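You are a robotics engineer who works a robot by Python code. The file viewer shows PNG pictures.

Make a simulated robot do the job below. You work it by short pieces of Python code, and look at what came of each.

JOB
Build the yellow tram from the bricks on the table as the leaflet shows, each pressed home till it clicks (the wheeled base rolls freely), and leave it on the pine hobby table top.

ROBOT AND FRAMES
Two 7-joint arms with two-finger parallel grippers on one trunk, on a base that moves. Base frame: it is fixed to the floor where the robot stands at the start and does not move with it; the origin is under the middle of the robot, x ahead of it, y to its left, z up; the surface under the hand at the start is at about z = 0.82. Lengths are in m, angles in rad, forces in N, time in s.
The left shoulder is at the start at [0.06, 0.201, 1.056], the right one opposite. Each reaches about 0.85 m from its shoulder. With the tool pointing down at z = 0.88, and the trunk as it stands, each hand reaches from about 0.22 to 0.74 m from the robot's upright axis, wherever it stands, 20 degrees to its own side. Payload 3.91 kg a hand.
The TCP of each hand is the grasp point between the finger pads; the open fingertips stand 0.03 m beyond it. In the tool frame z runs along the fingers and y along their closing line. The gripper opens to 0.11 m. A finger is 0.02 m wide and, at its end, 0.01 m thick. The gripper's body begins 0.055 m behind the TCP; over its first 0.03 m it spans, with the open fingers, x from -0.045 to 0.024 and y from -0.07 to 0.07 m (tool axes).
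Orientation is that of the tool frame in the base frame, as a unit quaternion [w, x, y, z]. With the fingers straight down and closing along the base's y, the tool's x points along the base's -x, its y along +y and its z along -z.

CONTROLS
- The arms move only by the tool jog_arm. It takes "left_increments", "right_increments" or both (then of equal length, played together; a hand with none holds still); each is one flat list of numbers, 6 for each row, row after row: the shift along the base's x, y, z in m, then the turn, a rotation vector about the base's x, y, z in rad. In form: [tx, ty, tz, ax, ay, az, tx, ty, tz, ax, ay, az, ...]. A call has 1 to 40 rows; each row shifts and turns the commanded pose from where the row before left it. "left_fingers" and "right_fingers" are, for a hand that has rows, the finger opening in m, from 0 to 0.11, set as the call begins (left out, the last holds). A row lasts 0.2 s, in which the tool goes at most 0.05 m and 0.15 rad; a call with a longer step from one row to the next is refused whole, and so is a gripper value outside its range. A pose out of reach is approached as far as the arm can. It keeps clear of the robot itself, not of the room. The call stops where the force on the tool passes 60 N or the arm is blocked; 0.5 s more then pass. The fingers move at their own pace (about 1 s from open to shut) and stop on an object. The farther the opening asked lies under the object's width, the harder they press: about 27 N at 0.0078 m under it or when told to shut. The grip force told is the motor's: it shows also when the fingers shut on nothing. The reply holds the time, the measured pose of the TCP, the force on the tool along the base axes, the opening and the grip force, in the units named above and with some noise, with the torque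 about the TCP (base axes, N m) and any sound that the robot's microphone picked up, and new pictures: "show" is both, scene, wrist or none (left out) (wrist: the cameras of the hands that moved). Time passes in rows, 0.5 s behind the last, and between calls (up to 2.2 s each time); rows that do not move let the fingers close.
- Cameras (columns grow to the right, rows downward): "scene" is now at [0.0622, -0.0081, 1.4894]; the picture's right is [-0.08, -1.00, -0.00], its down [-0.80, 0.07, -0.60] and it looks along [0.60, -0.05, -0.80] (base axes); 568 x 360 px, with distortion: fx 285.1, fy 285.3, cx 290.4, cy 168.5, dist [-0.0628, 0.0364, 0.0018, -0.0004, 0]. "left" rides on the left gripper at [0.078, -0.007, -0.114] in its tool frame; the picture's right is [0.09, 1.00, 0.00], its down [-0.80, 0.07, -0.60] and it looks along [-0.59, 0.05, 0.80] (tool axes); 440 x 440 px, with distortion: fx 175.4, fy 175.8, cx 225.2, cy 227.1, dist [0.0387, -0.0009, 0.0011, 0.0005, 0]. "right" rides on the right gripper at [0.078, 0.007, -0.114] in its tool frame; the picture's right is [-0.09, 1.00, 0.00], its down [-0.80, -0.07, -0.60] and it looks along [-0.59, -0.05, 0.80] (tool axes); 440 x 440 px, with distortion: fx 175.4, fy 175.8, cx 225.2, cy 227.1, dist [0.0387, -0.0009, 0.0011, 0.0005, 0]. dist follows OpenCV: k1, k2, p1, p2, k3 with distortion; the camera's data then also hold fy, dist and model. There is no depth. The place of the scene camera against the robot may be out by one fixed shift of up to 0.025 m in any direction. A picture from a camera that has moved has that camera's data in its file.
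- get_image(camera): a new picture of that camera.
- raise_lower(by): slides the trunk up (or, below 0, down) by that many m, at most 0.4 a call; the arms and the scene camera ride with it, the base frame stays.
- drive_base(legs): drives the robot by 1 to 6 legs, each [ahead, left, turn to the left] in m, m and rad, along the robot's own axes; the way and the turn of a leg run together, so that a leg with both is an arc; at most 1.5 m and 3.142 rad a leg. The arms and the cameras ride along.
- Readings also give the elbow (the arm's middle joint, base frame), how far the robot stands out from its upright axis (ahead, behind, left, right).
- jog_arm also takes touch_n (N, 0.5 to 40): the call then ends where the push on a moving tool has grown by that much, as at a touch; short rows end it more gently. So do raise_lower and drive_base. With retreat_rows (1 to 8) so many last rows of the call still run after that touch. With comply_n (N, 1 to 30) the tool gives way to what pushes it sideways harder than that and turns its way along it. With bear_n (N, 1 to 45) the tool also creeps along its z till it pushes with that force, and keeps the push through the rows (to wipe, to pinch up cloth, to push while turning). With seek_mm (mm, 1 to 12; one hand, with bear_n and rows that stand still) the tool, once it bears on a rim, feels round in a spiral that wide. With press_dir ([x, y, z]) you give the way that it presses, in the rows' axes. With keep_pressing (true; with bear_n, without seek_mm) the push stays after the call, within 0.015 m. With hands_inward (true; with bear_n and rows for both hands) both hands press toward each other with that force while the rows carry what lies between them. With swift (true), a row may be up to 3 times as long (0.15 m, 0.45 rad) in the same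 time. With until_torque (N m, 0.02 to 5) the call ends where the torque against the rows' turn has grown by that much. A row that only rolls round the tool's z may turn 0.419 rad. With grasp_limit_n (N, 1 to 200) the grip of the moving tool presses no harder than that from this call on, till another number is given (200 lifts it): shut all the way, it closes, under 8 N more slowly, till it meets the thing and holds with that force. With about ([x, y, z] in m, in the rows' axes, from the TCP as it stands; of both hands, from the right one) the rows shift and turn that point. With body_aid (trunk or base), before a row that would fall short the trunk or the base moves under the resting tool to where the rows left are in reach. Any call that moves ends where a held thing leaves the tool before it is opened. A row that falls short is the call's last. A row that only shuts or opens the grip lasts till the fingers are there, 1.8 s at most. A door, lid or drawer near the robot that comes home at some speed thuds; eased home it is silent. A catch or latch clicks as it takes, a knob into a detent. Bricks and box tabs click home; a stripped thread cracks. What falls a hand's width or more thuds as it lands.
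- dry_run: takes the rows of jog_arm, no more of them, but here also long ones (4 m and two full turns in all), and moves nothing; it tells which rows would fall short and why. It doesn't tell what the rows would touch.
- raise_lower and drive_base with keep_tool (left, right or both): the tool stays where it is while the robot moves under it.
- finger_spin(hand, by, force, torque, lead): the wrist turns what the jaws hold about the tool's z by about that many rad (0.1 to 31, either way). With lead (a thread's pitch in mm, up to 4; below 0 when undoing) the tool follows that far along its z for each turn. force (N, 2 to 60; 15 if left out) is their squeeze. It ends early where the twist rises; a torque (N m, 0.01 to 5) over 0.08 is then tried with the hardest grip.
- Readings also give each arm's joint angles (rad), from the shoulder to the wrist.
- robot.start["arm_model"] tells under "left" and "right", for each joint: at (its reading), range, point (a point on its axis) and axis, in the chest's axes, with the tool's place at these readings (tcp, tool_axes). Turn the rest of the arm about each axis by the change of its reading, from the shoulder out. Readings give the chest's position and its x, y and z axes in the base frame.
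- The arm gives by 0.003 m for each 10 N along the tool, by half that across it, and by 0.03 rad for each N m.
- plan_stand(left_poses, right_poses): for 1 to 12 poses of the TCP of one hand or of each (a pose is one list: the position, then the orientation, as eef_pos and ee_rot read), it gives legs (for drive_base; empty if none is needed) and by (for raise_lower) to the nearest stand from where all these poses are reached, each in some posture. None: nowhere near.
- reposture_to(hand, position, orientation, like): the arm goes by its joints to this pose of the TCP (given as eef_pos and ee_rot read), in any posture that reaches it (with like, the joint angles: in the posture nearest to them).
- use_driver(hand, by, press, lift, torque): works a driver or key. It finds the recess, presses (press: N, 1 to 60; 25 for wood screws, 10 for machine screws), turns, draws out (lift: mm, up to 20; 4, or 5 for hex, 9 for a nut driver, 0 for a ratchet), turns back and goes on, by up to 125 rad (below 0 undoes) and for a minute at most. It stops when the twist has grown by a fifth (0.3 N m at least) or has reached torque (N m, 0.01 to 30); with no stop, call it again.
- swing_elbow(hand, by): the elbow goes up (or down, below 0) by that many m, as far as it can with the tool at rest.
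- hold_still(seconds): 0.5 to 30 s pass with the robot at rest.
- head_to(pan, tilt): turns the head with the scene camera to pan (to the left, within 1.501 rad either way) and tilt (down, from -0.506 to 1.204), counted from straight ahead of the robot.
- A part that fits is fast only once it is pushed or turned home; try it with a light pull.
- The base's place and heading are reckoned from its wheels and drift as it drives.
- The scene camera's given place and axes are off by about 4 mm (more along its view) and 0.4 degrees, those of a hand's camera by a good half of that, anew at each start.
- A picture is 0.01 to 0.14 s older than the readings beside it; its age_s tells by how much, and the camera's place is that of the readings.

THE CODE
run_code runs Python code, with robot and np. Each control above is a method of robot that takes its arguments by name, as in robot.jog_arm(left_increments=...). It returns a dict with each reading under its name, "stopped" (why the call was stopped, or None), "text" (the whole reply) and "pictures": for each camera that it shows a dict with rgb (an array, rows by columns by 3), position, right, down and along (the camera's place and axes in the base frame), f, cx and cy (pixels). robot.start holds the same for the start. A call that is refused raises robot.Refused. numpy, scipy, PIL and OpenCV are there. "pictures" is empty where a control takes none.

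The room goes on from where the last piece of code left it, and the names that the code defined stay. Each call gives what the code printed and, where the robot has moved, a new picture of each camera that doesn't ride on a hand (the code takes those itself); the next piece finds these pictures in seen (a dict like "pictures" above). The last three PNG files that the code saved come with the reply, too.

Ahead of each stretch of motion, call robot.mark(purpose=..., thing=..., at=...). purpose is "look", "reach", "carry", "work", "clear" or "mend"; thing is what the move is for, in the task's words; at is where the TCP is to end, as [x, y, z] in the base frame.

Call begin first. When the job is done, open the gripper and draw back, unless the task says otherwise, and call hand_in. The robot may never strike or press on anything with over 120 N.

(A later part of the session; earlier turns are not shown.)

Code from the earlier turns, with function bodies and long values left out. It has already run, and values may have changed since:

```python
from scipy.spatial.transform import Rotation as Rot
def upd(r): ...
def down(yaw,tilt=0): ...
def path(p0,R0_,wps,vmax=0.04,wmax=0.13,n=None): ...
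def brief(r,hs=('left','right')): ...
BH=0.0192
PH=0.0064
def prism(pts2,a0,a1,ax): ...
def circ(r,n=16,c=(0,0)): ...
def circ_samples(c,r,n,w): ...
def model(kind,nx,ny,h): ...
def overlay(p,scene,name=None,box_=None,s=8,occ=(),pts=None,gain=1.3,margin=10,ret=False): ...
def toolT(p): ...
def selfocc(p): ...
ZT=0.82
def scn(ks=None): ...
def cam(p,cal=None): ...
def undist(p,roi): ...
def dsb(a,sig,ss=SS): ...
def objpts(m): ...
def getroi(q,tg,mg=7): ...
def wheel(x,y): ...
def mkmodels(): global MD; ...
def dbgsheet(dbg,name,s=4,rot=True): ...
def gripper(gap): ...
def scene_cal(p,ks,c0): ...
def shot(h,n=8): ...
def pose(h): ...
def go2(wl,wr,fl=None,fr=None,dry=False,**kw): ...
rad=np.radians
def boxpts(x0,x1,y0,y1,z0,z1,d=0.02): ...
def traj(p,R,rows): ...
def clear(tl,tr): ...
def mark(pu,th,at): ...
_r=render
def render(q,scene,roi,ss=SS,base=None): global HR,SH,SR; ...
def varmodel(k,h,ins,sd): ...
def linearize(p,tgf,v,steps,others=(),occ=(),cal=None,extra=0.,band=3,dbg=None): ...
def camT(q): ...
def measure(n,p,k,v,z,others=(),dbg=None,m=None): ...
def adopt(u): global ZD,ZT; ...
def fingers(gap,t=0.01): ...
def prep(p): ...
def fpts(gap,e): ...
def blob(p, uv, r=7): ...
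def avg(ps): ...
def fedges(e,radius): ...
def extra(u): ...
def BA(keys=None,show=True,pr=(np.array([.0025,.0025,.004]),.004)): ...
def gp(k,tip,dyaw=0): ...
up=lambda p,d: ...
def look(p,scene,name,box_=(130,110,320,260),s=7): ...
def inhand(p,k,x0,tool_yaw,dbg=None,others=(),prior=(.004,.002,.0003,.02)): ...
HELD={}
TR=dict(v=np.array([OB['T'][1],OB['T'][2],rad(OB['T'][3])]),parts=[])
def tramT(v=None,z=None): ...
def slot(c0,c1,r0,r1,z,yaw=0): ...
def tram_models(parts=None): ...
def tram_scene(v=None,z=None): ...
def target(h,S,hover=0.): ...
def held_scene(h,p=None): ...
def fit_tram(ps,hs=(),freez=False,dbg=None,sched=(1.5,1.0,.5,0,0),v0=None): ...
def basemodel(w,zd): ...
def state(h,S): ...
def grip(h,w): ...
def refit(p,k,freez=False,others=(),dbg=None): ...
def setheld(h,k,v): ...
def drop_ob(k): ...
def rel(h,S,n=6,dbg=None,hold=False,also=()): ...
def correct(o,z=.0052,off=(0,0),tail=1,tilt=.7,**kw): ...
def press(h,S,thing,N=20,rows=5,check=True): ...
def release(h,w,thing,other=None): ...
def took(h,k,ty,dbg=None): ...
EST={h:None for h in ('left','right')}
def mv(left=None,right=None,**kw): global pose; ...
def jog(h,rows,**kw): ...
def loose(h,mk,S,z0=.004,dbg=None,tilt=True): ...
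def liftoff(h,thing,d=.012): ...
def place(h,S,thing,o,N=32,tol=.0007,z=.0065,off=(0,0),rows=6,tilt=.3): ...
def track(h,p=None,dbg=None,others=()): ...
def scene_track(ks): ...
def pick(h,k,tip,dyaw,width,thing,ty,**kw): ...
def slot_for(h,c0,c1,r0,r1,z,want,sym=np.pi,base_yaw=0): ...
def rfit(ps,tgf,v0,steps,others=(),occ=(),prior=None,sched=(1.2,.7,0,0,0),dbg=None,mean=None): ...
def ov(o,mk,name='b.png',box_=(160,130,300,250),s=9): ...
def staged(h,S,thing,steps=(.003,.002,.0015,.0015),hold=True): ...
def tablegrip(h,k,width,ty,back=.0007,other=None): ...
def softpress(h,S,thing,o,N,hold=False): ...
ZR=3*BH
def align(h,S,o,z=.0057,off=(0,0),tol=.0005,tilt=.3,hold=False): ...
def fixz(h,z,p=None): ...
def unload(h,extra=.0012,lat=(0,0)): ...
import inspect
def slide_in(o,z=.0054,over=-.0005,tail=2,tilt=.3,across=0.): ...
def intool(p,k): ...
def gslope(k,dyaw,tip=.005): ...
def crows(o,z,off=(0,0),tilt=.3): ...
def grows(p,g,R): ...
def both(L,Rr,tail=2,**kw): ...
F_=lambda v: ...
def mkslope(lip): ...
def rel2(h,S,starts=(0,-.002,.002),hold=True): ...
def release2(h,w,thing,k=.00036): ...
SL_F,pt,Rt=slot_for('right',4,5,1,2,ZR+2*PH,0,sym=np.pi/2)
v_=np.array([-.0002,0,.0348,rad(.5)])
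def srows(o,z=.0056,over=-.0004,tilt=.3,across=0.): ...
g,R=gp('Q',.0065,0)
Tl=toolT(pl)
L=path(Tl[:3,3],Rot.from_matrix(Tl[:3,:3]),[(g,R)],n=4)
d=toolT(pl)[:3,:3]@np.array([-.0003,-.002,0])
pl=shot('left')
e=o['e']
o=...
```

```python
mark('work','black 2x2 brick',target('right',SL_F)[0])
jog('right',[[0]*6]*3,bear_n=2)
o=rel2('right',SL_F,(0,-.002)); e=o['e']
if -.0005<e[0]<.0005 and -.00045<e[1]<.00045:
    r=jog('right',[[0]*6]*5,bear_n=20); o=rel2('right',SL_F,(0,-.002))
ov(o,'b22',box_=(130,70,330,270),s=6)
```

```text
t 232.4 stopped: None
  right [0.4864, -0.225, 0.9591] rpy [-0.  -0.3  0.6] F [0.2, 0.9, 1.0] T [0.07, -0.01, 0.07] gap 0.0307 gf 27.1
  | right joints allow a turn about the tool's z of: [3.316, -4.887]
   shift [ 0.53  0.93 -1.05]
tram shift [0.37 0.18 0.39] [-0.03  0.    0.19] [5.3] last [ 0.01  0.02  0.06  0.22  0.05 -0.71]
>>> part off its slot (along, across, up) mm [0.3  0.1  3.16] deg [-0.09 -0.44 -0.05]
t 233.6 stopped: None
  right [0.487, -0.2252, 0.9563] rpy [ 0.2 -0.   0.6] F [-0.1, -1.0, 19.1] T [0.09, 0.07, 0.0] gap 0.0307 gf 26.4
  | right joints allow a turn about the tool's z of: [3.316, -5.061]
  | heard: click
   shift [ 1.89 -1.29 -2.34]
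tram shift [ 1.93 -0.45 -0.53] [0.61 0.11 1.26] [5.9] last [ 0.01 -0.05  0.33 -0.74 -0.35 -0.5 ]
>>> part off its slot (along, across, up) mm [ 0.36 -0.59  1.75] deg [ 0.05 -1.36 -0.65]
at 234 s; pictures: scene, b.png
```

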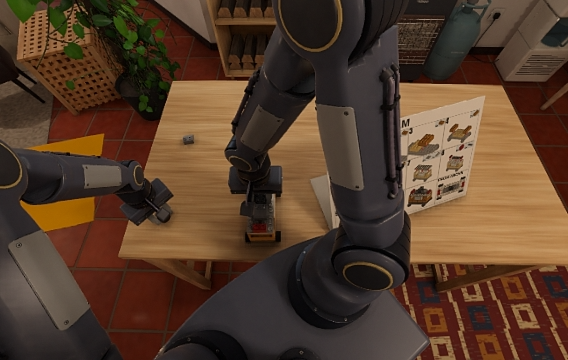

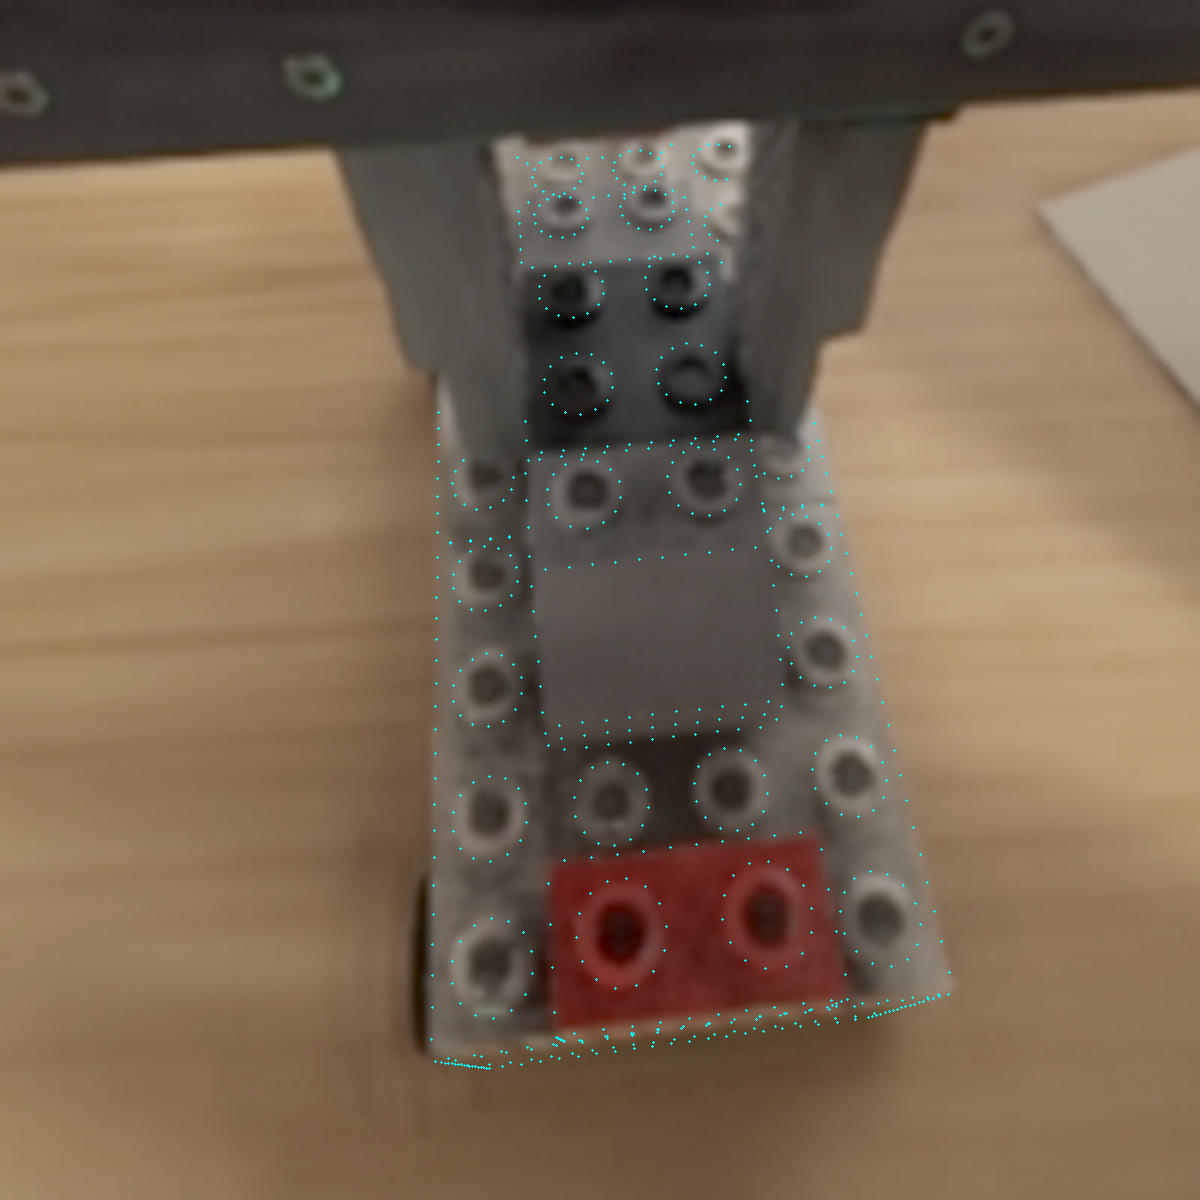

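```python
TR['v'][2]=rad(.7)
o=rel2('right',SL_F,(0,.0015,-.0015))
o=rel2('right',SL_F,(0,))
ov(o,'b22',box_=(130,70,330,270),s=6)
def mkround(r_):
    m_=model('round',2,2,BH); m_['parts']=[prism(circ(r_,32),0,BH,'z')]; m_['S']=np.array(circ_samples((0,0,BH),r_,32,1)+circ_samples((0,0,0),r_,32,1)); return m_
Tl=toolT(pl)
for r_ in (.0152,.0155,.0159):
    m_=mkround(r_)
    w_,inf=rfit([pl],lambda v:[(m_,Tl@F_(v))],np.r_[-.0003,0,.038,0],[3e-4,3e-4,5e-4,.015],prior=(.004,.002,.003,.1),sched=(1.2,.7,0,0,0))
    print(r_,np.round(w_[:3]*1e3,2),round(np.degrees(w_[3]),2),inf['rms'],inf['sd'])
overlay(pl,[(m_,Tl@F_(w_))],'a.png',(180,160,270,240),12,occ=selfocc(pl),gain=2.2)
```

```text
tram shift [ 0.23 -0.71  1.19] [ 0.28  0.07 -0.06] [5.0] last [ 0.01 -0.03  0.11 -0.32 -0.66 -0.03]
>>> part off its slot (along, across, up) mm [0.24 0.   0.02] deg [ 0.1  -0.04 -0.09]
tram shift [-0.14 -0.15  1.47] [-0.04 -0.04  0.06] [5.1] last [-0.   -0.01  0.08 -0.2  -0.82 -0.06]
>>> part off its slot (along, across, up) mm [ 0.31  0.07 -0.26] deg [ 0.21 -0.15 -0.05]
0.0152 [-1.960e+00  3.000e-02  3.986e+01] -0.26 [4.4] [1.36621275e-04 4.38991376e-05 2.37612916e-04 4.57110082e-03]
0.0155 [-2.55  0.1  40.61] -0.3 [4.0] [1.46673914e-04 4.34733640e-05 2.48458565e-04 4.67341034e-03]
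0.0159 [-3.46  0.15 41.91] -0.4 [3.7] [1.36067205e-04 4.49458725e-05 2.15621720e-04 5.74235806e-03]
at 234 s; pictures: b.png, a.png
```

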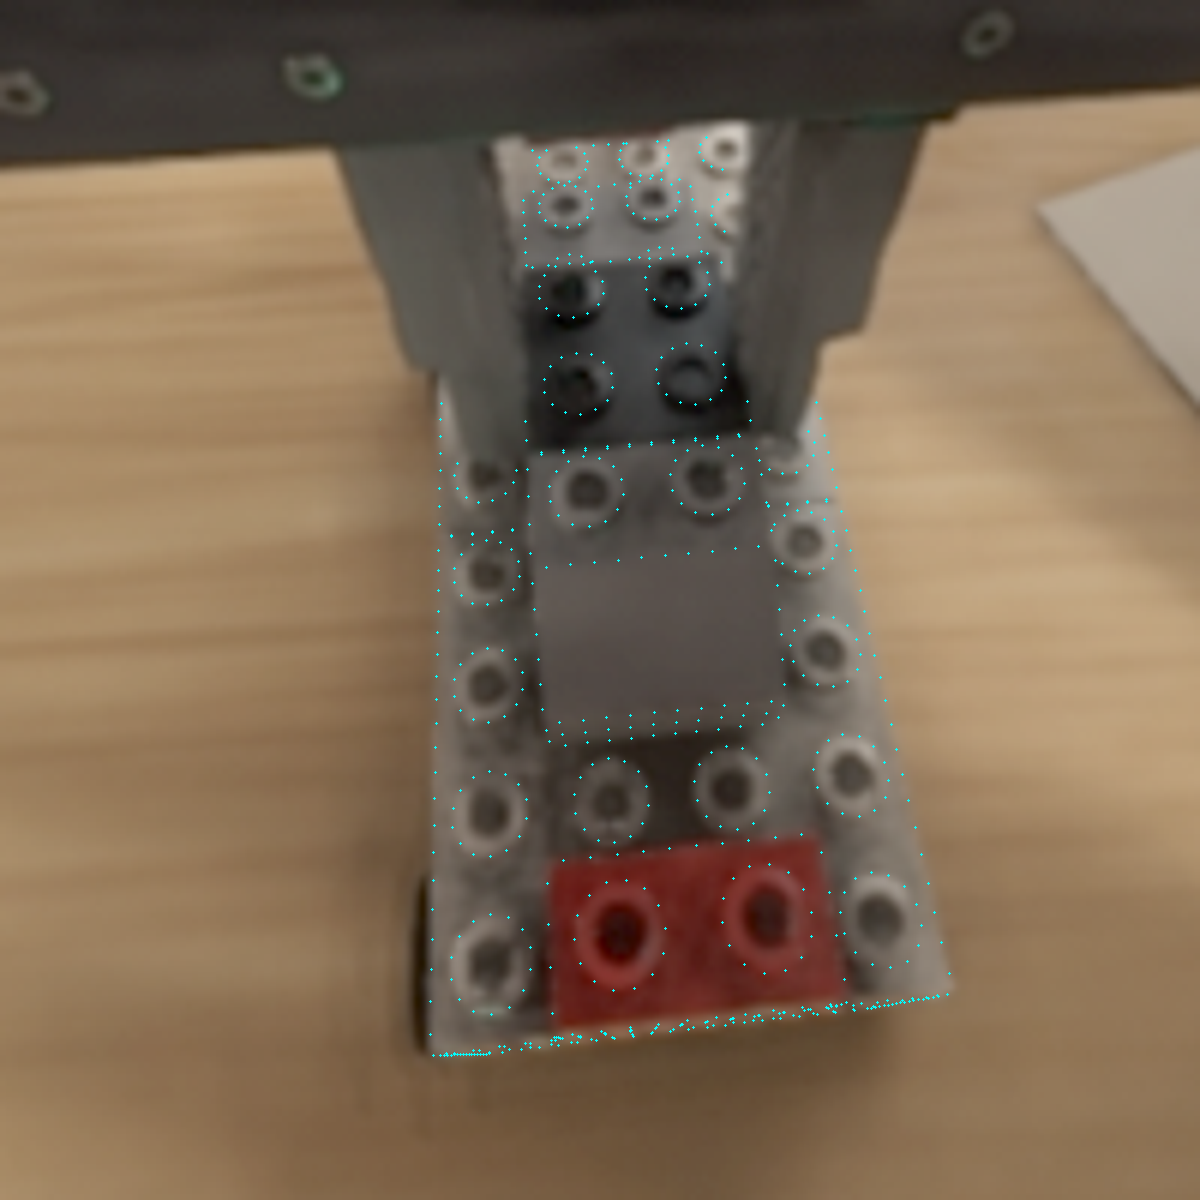

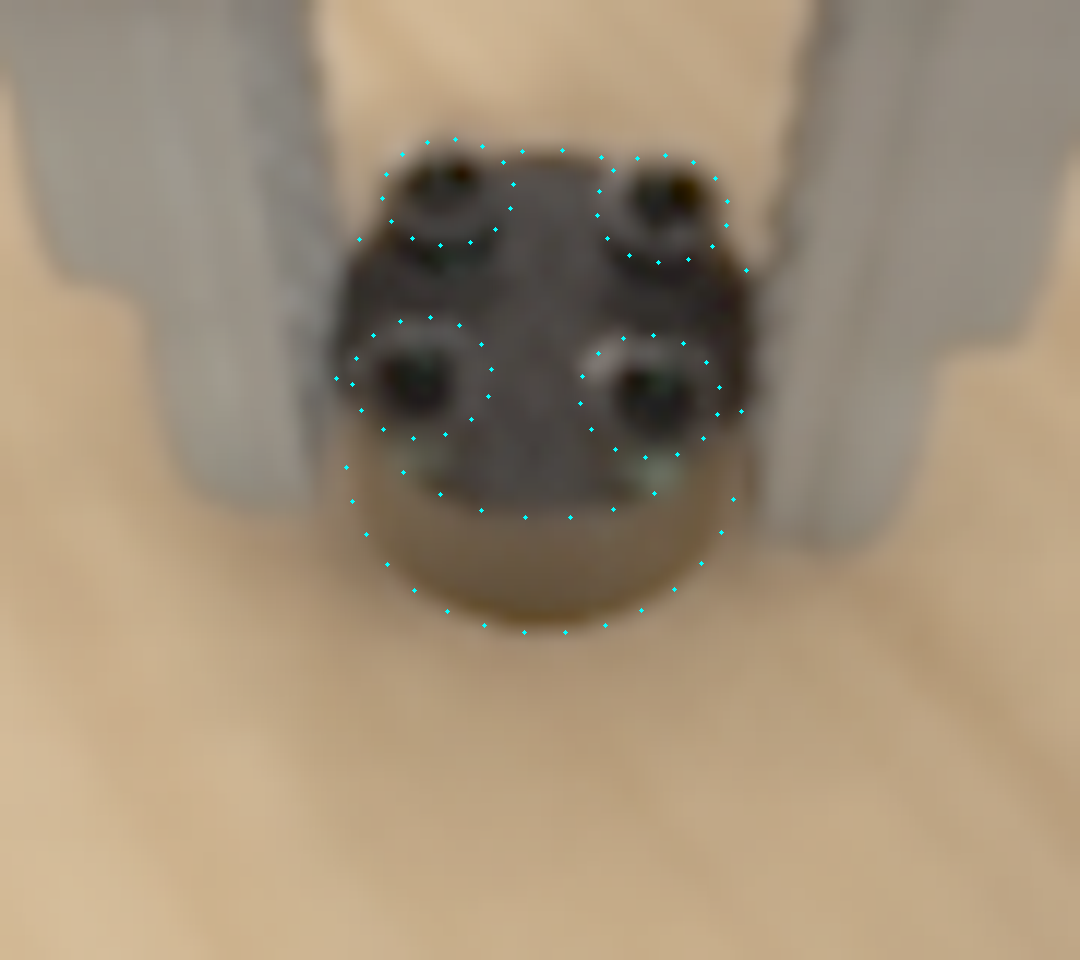

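```python
TR['parts'].append(('b22',SL_F)); HELD.pop('right')
v_,T_=inhand(pl,'Q',[-.0005,0,.0375],0,prior=(.003,.002,.00005,.05)); HELD['left']=('Q',v_,T_); drop_ob('Q')
release2('right',.05,'black 2x2 brick',k=.0003); EST['left']=None
pL=pose('left')[0]; pR=pose('right')[0]
g,R=gslope('N',0,tip=.0055); mark('reach','second grey slope',g)
kw=dict(right=[(up(pR,.036),None),((.62,-.11,.985),down(rad(7))),((.725,.01,.93),R),(up(g,.033),R)],
  left=[(up(pL,.03),None),((.46,.03,.985),down(rad(10)))],tail=2)
mv(**kw)
pr=shot('right'); refit(pr,'N'); refit(pr,'N',freez=True); look(pr,scn('N'),'a.png')
```

```text
in hand Q [-0.66  0.06 37.55] -0.55 sd [0.06 0.05 0.05] [4.6]
t 234.4 stopped: None
  right [0.488, -0.2256, 0.9559] rpy [ 0.2 -0.   0.6] F [-0.3, -0.2, 0.3] T [0.02, 0.01, 0.02] gap 0.05 gf 0.1
  | right joints allow a turn about the tool's z of: [3.316, -4.887]
rows 13 leaflet 0.067 hands 0.039 
t 238.1 stopped: None
  left [0.4613, 0.0282, 0.9834] rpy [-0.1 -0.1 10.3] F [0.3, 0.9, 0.0] T [0.03, -0.02, 0.0] gap 0.0304 gf 27.1
  right [0.7442, 0.0342, 0.8872] rpy [-0.2 -0.1 12.9] F [0.5, 0.4, -0.3] T [0.0, 0.03, -0.01] gap 0.05 gf 0.0
  | left joints allow a turn about the tool's z of: [3.665, -4.014]
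  | right joints allow a turn about the tool's z of: [2.443, -3.84]
    left at [0.4626 0.0278 0.9845] err mm [ 2.6 -2.2 -0.5] [-0.2  -0.03  0.25] elbow [0.2393, 0.0397, 1.4117] q [-0.333, 0.696, -0.017, 1.834, -0.464, 0.777, 0.243]
    right at [0.7442 0.0338 0.8877] err mm [-1.2  1.9 -0.1] [-0.06 -0.04 -0.41] elbow [0.5552, -0.1895, 1.2029] q [-0.211, 1.459, -0.161, 0.545, -0.201, 1.21, 0.656]
    arm-leaflet 0.171
    left reads off by mm [ 2.6 -2.2 -0.5] deg [-0.2  -0.03  0.25]
    right reads off by mm [-1.2  1.9 -0.1] deg [-0.06 -0.04 -0.41]
N [0.7487 0.0318] 12.7 [] moved [ 0.39 -0.79] [3.5]
N [0.7518 0.0318] 12.14 [0.8127] moved [ 3.08 -0.04] [3.8]
at 238 s; pictures: scene, a.png
```

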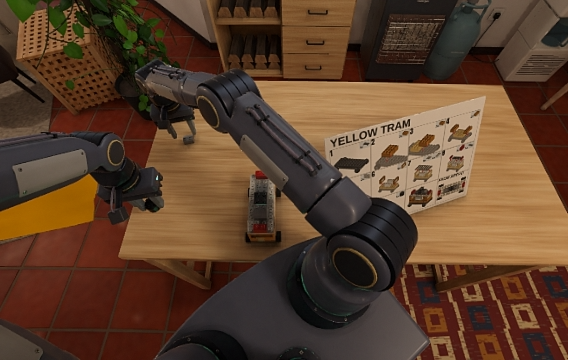

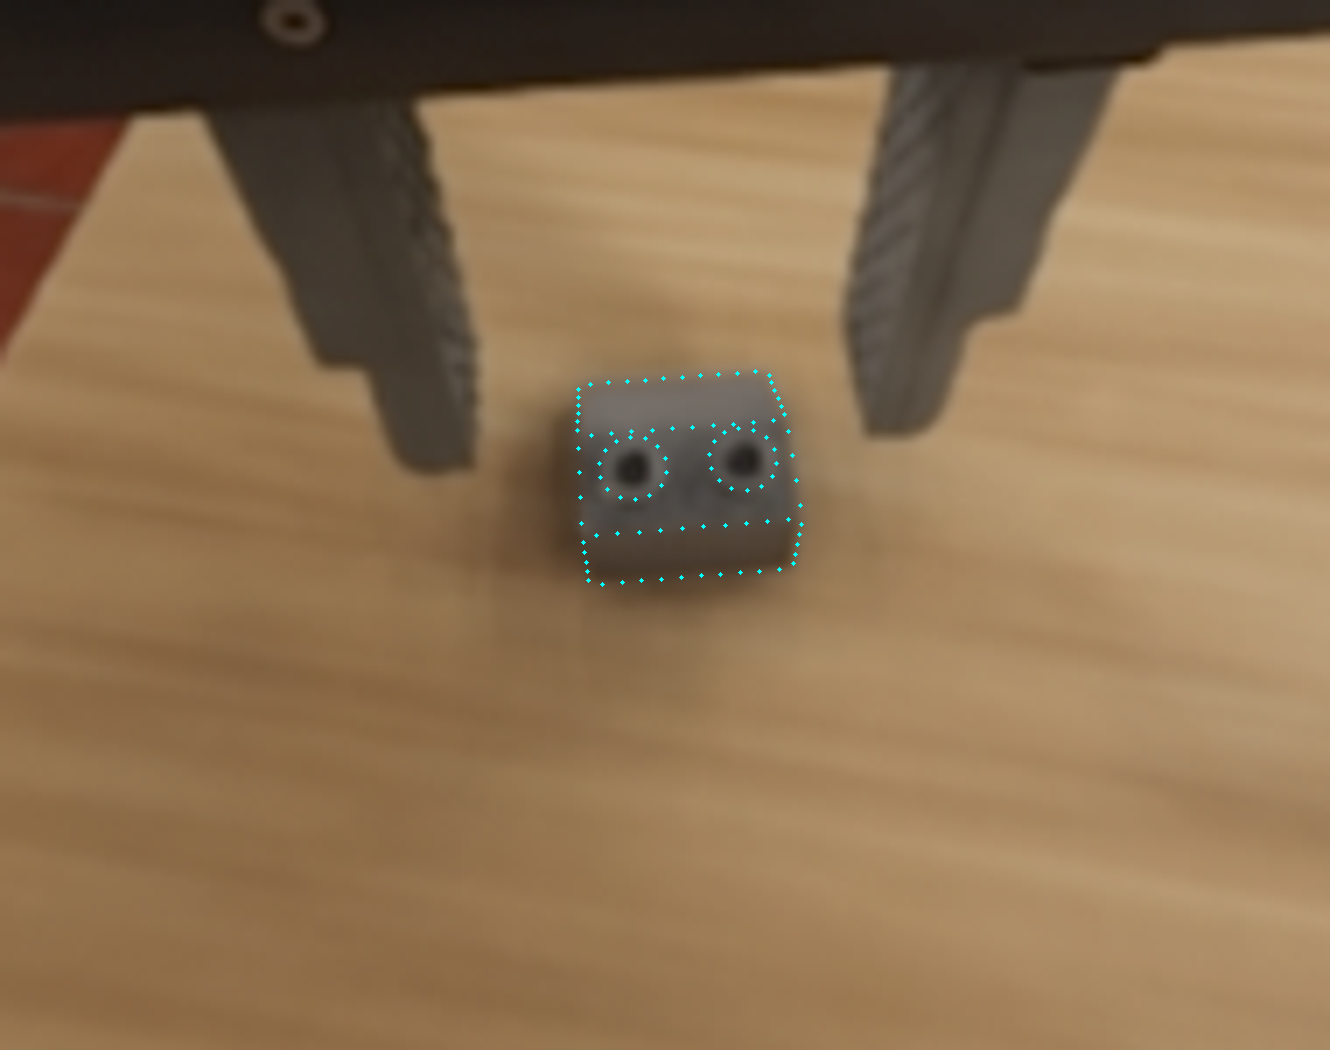

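```python
g,R=gslope('N',0,tip=.0058)
jog('right',grows(pr,g,R))
r=upd(robot.jog_arm(right_increments=[0.]*6,right_fingers=.02)); brief(r,['right'])
if r['right_grip_force']<20: r=upd(robot.jog_arm(right_increments=[0.]*12)); brief(r,['right'])
pr=took('right','N',0); print(r['right_eef_pos'][2]-ZT); look(pr,held_scene('right',pr),'a.png')
```

```text
t 239.5 stopped: None
  right [0.7465, 0.0334, 0.8542] rpy [-0.2 -0.1 12.9] F [0.2, 0.3, 1.1] T [0.01, 0.02, 0.03] gap 0.05 gf 0.2
  | right joints allow a turn about the tool's z of: [2.443, -3.665]
   shift [  0.96  -0.39 -31.81]
t 240.7 stopped: None
  right [0.7465, 0.0333, 0.8542] rpy [-0.2  0.  12.9] F [0.9, 0.5, 0.8] T [0.0, 0.01, 0.0] gap 0.0309 gf 26.8
  | right joints allow a turn about the tool's z of: [2.443, -3.665]
expected [-3.  -2.3 36.5]
in hand N [-3.83 -0.6  37.23] -0.87 sd [0.23 0.06 0.41] [2.6]
0.034836384325527714
at 241 s; pictures: scene, a.png
```

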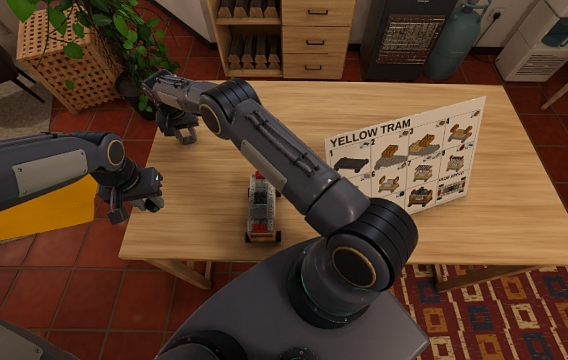

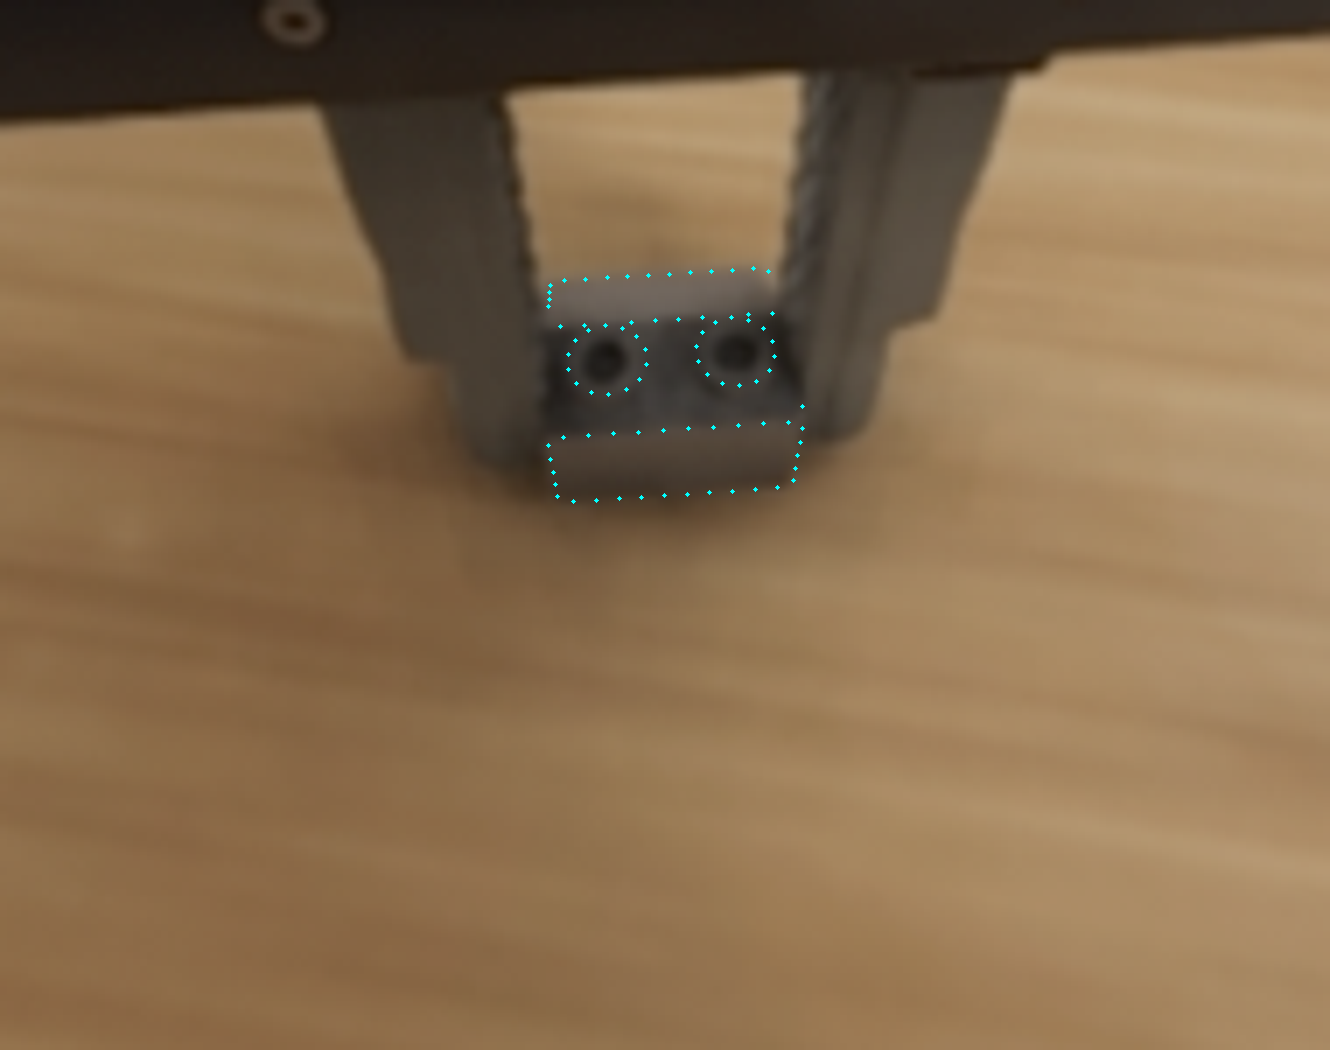

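```python
fixz('right',.0353,pr)
SL_N,pt,Rt=slot_for('right',6,7,1,2,ZR+2*PH,0,sym=2*np.pi,base_yaw=0); print(pt)
mark('carry','second grey slope',pt); EST['right']=None; EST['left']=None
pR=pose('right')[0]
mv(right=[(up(pR,.03),None),((.65,-.08,.965),down(rad(7))),((.555,-.185,.995),Rt),(pt+[.009,.004,.03],Rt),(pt+[.006,0,.013],Rt)],tail=2)
fixz('right',.0353)
o=rel2('right',SL_N,(0,-.003,.003)); ov(o,'slope',box_=(130,60,330,270),s=6)
```

```text
in hand N [-2.76 -0.57 35.31] -0.92 sd [0.06 0.06 0.05] [2.6]
[ 0.51734164 -0.22553603  0.95720905]
rows 12 leaflet 0.064 hands 0.033 
t 244.5 stopped: None
  right [0.5236, -0.2289, 0.9682] rpy [ 0.2 -0.2  1.9] F [-0.6, -0.1, 1.0] T [0.03, -0.01, 0.0] gap 0.0308 gf 26.4
  | right joints allow a turn about the tool's z of: [3.316, -4.712]
    right at [ 0.5249 -0.2299  0.969 ] err mm [ 1.5 -4.4 -1.2] [ 0.22 -0.24 -0.01] elbow [0.4536, -0.3636, 1.4496] q [-0.489, 0.51, -0.37, 2.244, -0.365, 0.492, 1.068]
    arm-leaflet 0.177
    right reads off by mm [ 1.5 -4.4 -1.2] deg [ 0.22 -0.24 -0.01]
Traceback (most recent call last):
  File "code66", line 9, in rfit
    o=linearize(p,tgf,v,steps*(1+ex),others,occ,extra=ex,dbg=db)
  File "code26", line 10, in linearize
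    bs=render(q,[(nt+i,m,T) for i,(m,T) in enumerate(others)],roi,ss)
  File "code25", line 9, in render
    SH,SR,HR=it[1].get('sd',old); o=_r(q,[it],roi,ss,o)
                                    ~~^^^^^^^^^^^^^^^^^
  File "code22", line 64, in render
    lab[sl][mk]=L0_+pa[mk]; iz[sl][mk]=d
                ~~~^~~~~~~
OverflowError: Python integer 267 out of bounds for uint8
at 245 s; pictures: scene
```

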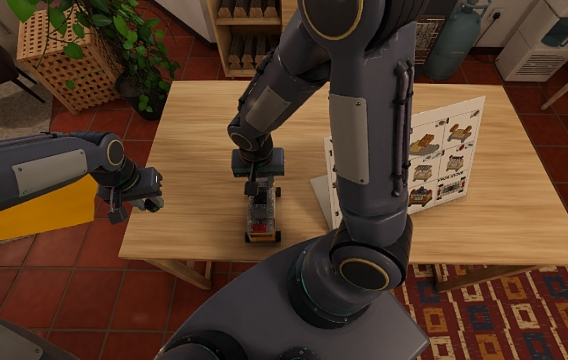

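```python
src=inspect.getsource(_r); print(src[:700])
src=src.replace('def render(','def _r(').replace('L0_+pa[mk]','L0_+pa[mk].astype(np.int32)')
exec(src,globals())
fixz('right',.0353)
o=rel2('right',SL_N,(0,-.003,.003)); ov(o,'slope',box_=(130,60,330,270),s=6)
```

```text
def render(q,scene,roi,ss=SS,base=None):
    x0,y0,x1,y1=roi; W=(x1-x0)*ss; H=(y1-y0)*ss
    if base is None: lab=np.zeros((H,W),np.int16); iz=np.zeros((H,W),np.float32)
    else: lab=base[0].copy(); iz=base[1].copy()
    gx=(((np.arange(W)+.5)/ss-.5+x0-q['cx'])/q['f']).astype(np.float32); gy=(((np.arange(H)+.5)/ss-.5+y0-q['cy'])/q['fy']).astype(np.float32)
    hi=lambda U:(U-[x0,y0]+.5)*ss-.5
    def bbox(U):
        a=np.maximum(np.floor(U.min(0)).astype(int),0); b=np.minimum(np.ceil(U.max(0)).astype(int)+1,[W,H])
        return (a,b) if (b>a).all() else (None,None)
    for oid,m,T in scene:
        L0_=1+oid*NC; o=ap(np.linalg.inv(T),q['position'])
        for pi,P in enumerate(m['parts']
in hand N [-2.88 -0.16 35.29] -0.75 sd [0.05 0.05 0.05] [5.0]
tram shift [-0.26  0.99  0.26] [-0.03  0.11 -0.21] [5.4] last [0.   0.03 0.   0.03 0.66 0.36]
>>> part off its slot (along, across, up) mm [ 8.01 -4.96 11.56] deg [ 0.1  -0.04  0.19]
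at 245 s; pictures: b.png
```

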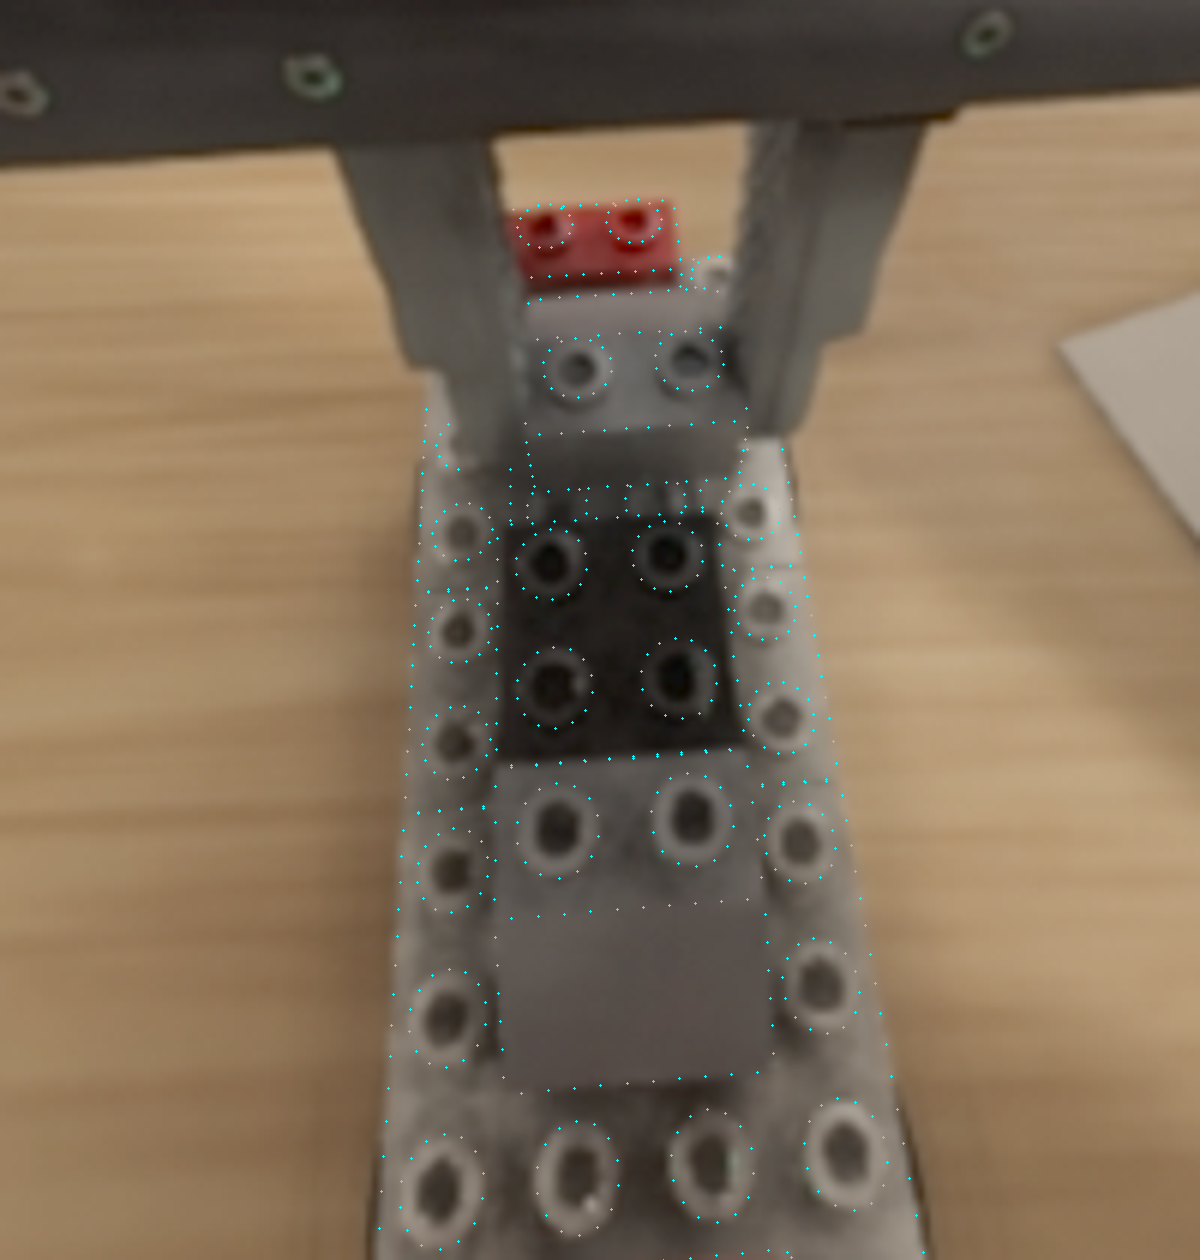

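```python
jog('right',srows(o,z=.0062,over=-.0006)+[np.zeros(6)]*2)
o=rel2('right',SL_N,(0,-.002)); ov(o,'slope',box_=(130,60,330,270),s=6)
```

```text
t 245.8 stopped: None
  right [0.5154, -0.2218, 0.9635] rpy [ 0.2 -0.2  1.9] F [-0.2, 0.6, -0.2] T [0.03, 0.02, -0.01] gap 0.0308 gf 26.9
  | right joints allow a turn about the tool's z of: [3.316, -4.887]
   shift [-9.79  6.4  -5.17]
tram shift [-2.2  -0.06 -0.03] [ 0.11  0.06 -0.06] [5.5] last [-0.01 -0.02 -0.04 -0.18  0.16 -0.17]
>>> part off its slot (along, across, up) mm [0.2  1.45 6.7 ] deg [ 0.11 -0.14  0.14]
at 246 s; pictures: scene, b.png
```

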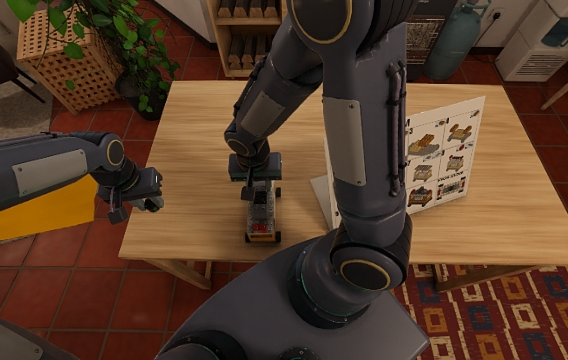

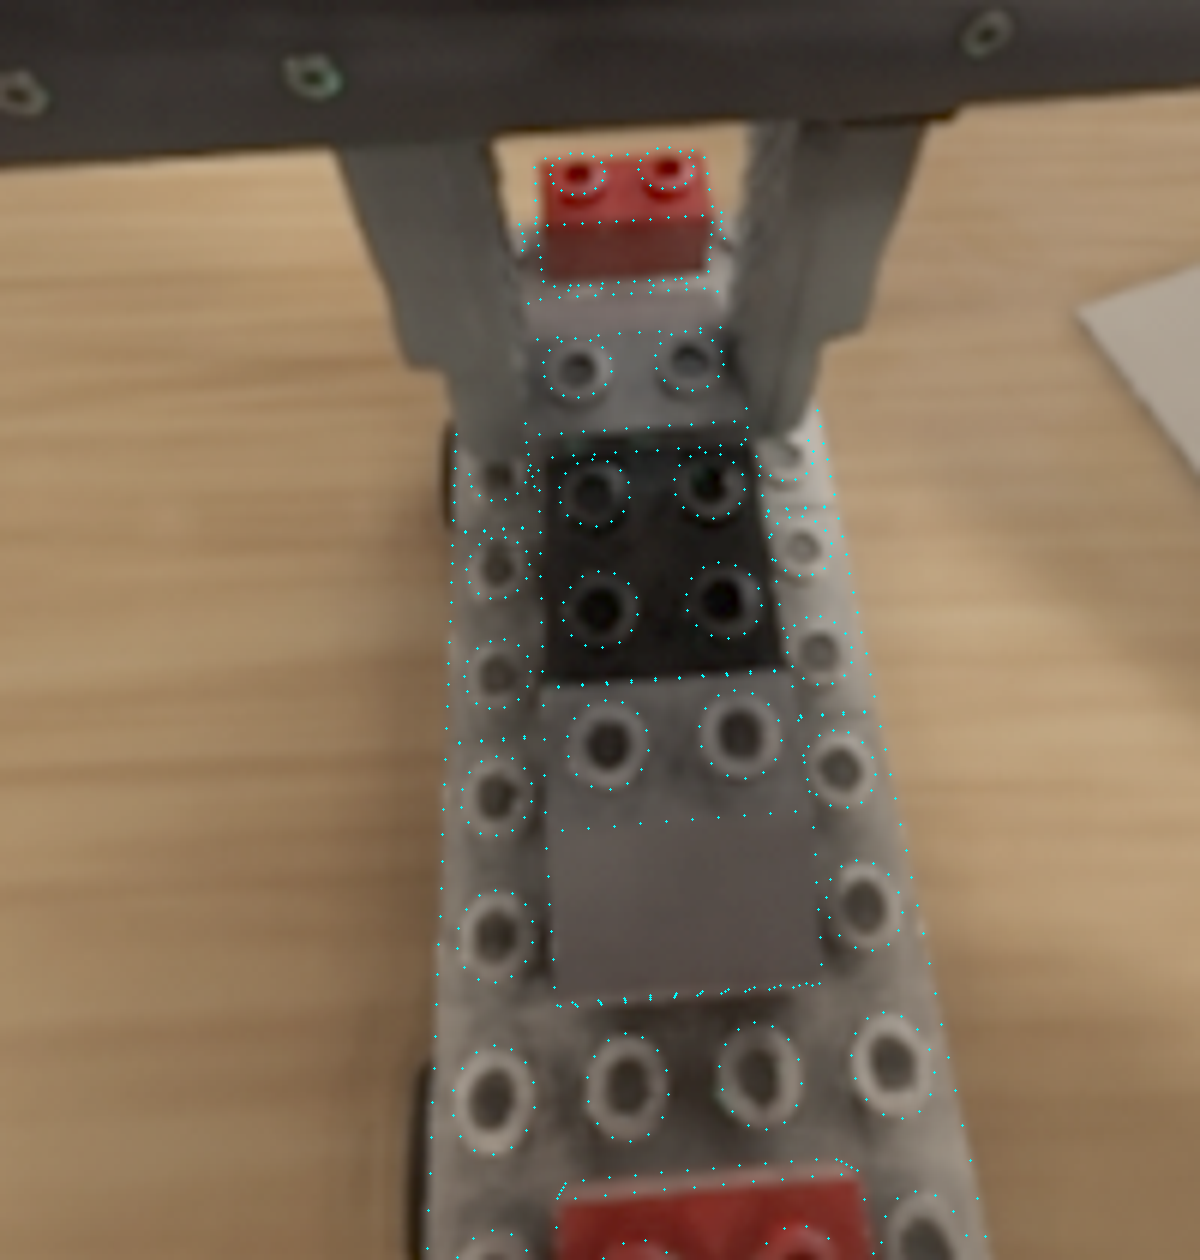

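```python
jog('right',[[-.0003,-.0014,-.0013,0,0,0],[0]*6,[0]*6])
o=rel2('right',SL_N,(0,-.002)); e=o['e']
if -.0005<e[0]<.0006 and -.0005<e[1]<.0005:
    mark('work','second grey slope',target('right',SL_N)[0])
    r=jog('right',[[0]*6]*5,bear_n=20); o=rel2('right',SL_N,(0,-.002,.002))
ov(o,'slope',box_=(130,60,330,270),s=6)
```

```text
t 246.5 stopped: None
  right [0.5143, -0.2253, 0.9619] rpy [ 0.2 -0.2  1.9] F [0.5, 0.2, 0.8] T [0.0, 0.0, -0.04] gap 0.0308 gf 26.6
  | right joints allow a turn about the tool's z of: [3.316, -4.887]
   shift [-1.86 -1.75 -1.21]
tram shift [-0.26  0.18 -0.17] [ 0.03  0.15 -0.1 ] [5.4] last [-0.   -0.   -0.02 -0.15  0.2  -0.11]
>>> part off its slot (along, across, up) mm [ 0.54 -0.5   5.63] deg [ 0.11 -0.17  0.18]
at 247 s; pictures: scene, b.png
```

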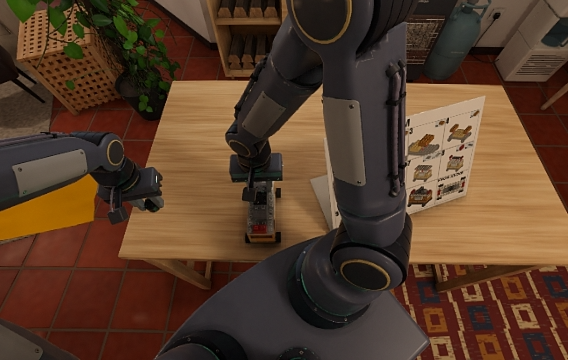

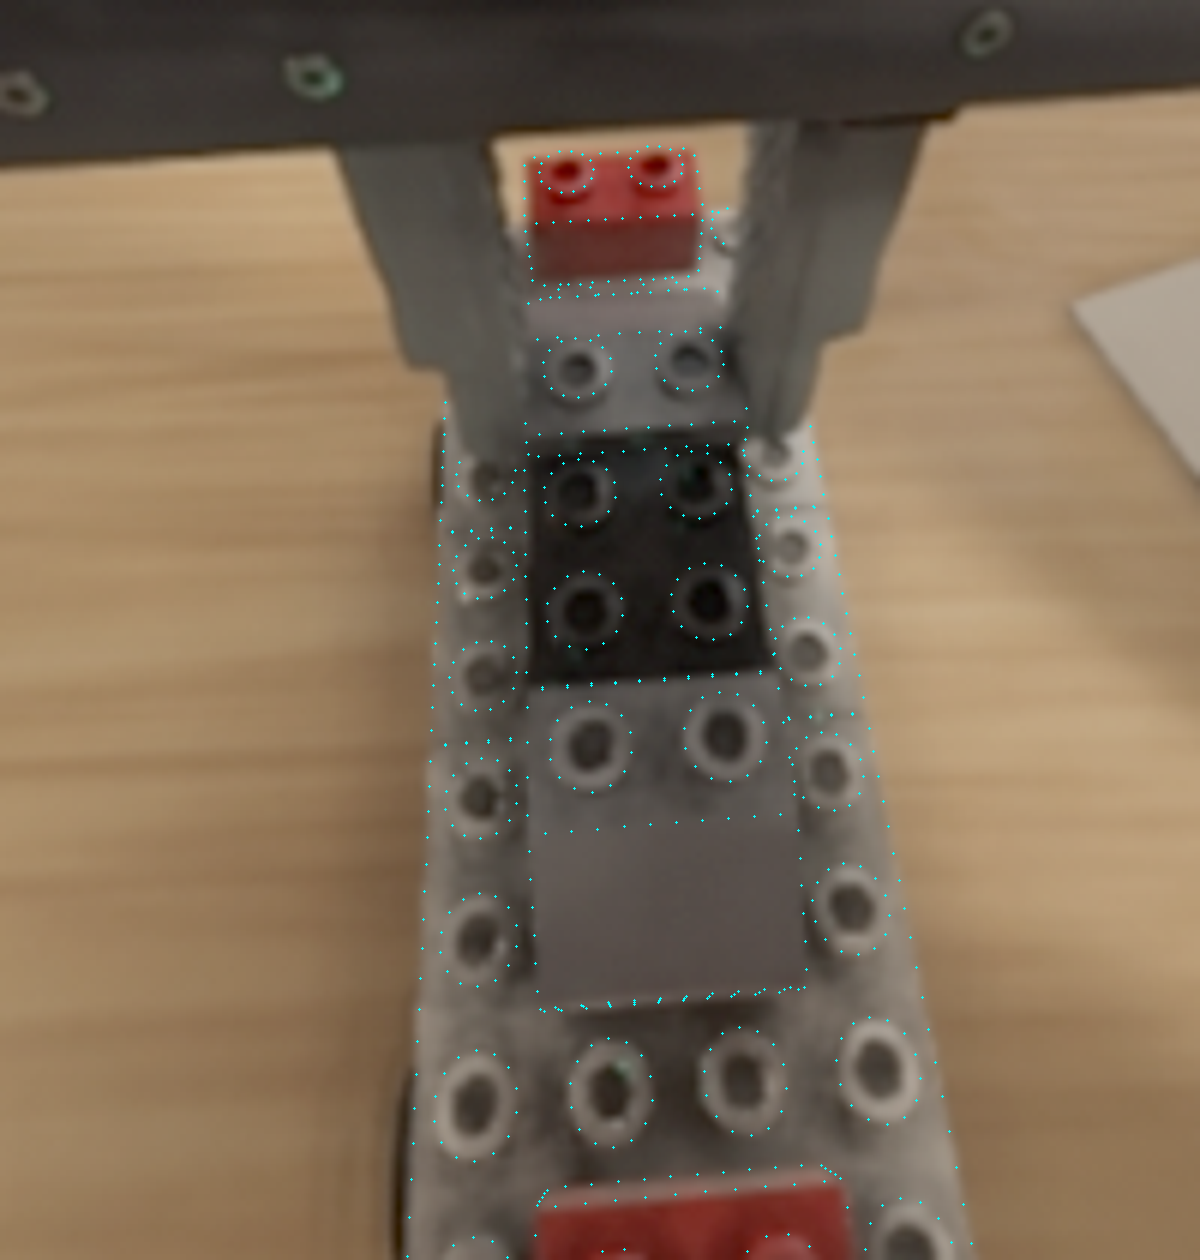

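```python
mark('work','second grey slope',target('right',SL_N)[0])
jog('right',[[-.0007,.00045,-.0006,0,0,0]])
jog('right',[[0]*6]*3,bear_n=2)
o=rel2('right',SL_N,(0,-.002)); e=o['e']
if -.0005<e[0]<.0006 and -.0005<e[1]<.0005:
    r=jog('right',[[0]*6]*5,bear_n=20); o=rel2('right',SL_N,(0,-.002,.002))
ov(o,'slope',box_=(130,60,330,270),s=6)
```

```text
t 247.0 stopped: None
  right [0.5155, -0.2237, 0.9622] rpy [ 0.1 -0.2  1.9] F [-0.4, -0.9, -0.7] T [0.01, -0.01, 0.01] gap 0.0308 gf 26.9
  | right joints allow a turn about the tool's z of: [3.316, -4.887]
   shift [ 0.17 -0.18  0.22]
t 247.8 stopped: None
  right [0.5149, -0.2232, 0.9618] rpy [ 0.2 -0.2  1.9] F [0.7, 1.5, 4.4] T [-0.05, -0.04, 0.0] gap 0.0308 gf 26.8
  | right joints allow a turn about the tool's z of: [3.316, -4.887]
   shift [ 1.38  1.38 -0.34]
tram shift [1.73 0.01 1.13] [-0.05  0.04 -0.08] [5.7] last [ 0.02 -0.   -0.07 -0.06  0.29 -1.32]
>>> part off its slot (along, across, up) mm [0.27 0.47 4.13] deg [ 0.21 -0.32  0.22]
t 249.2 stopped: None
  right [0.5141, -0.2242, 0.956] rpy [-0.2 -0.1  1.7] F [0.4, -2.1, 21.1] T [-0.18, 0.14, -0.03] gap 0.0308 gf 27.1
  | right joints allow a turn about the tool's z of: [3.316, -4.887]
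  | heard: click
   shift [-0.96  1.06 -3.87]
tram shift [0.79 1.25 1.25] [-0.04  0.04 -0.14] [5.7] last [ 0.01  0.    0.09 -0.29  0.85 -0.6 ]
>>> part off its slot (along, across, up) mm [ 0.26 -0.06  0.14] deg [-0.22 -0.04 -0.09]
at 249 s; pictures: scene, b.png
```

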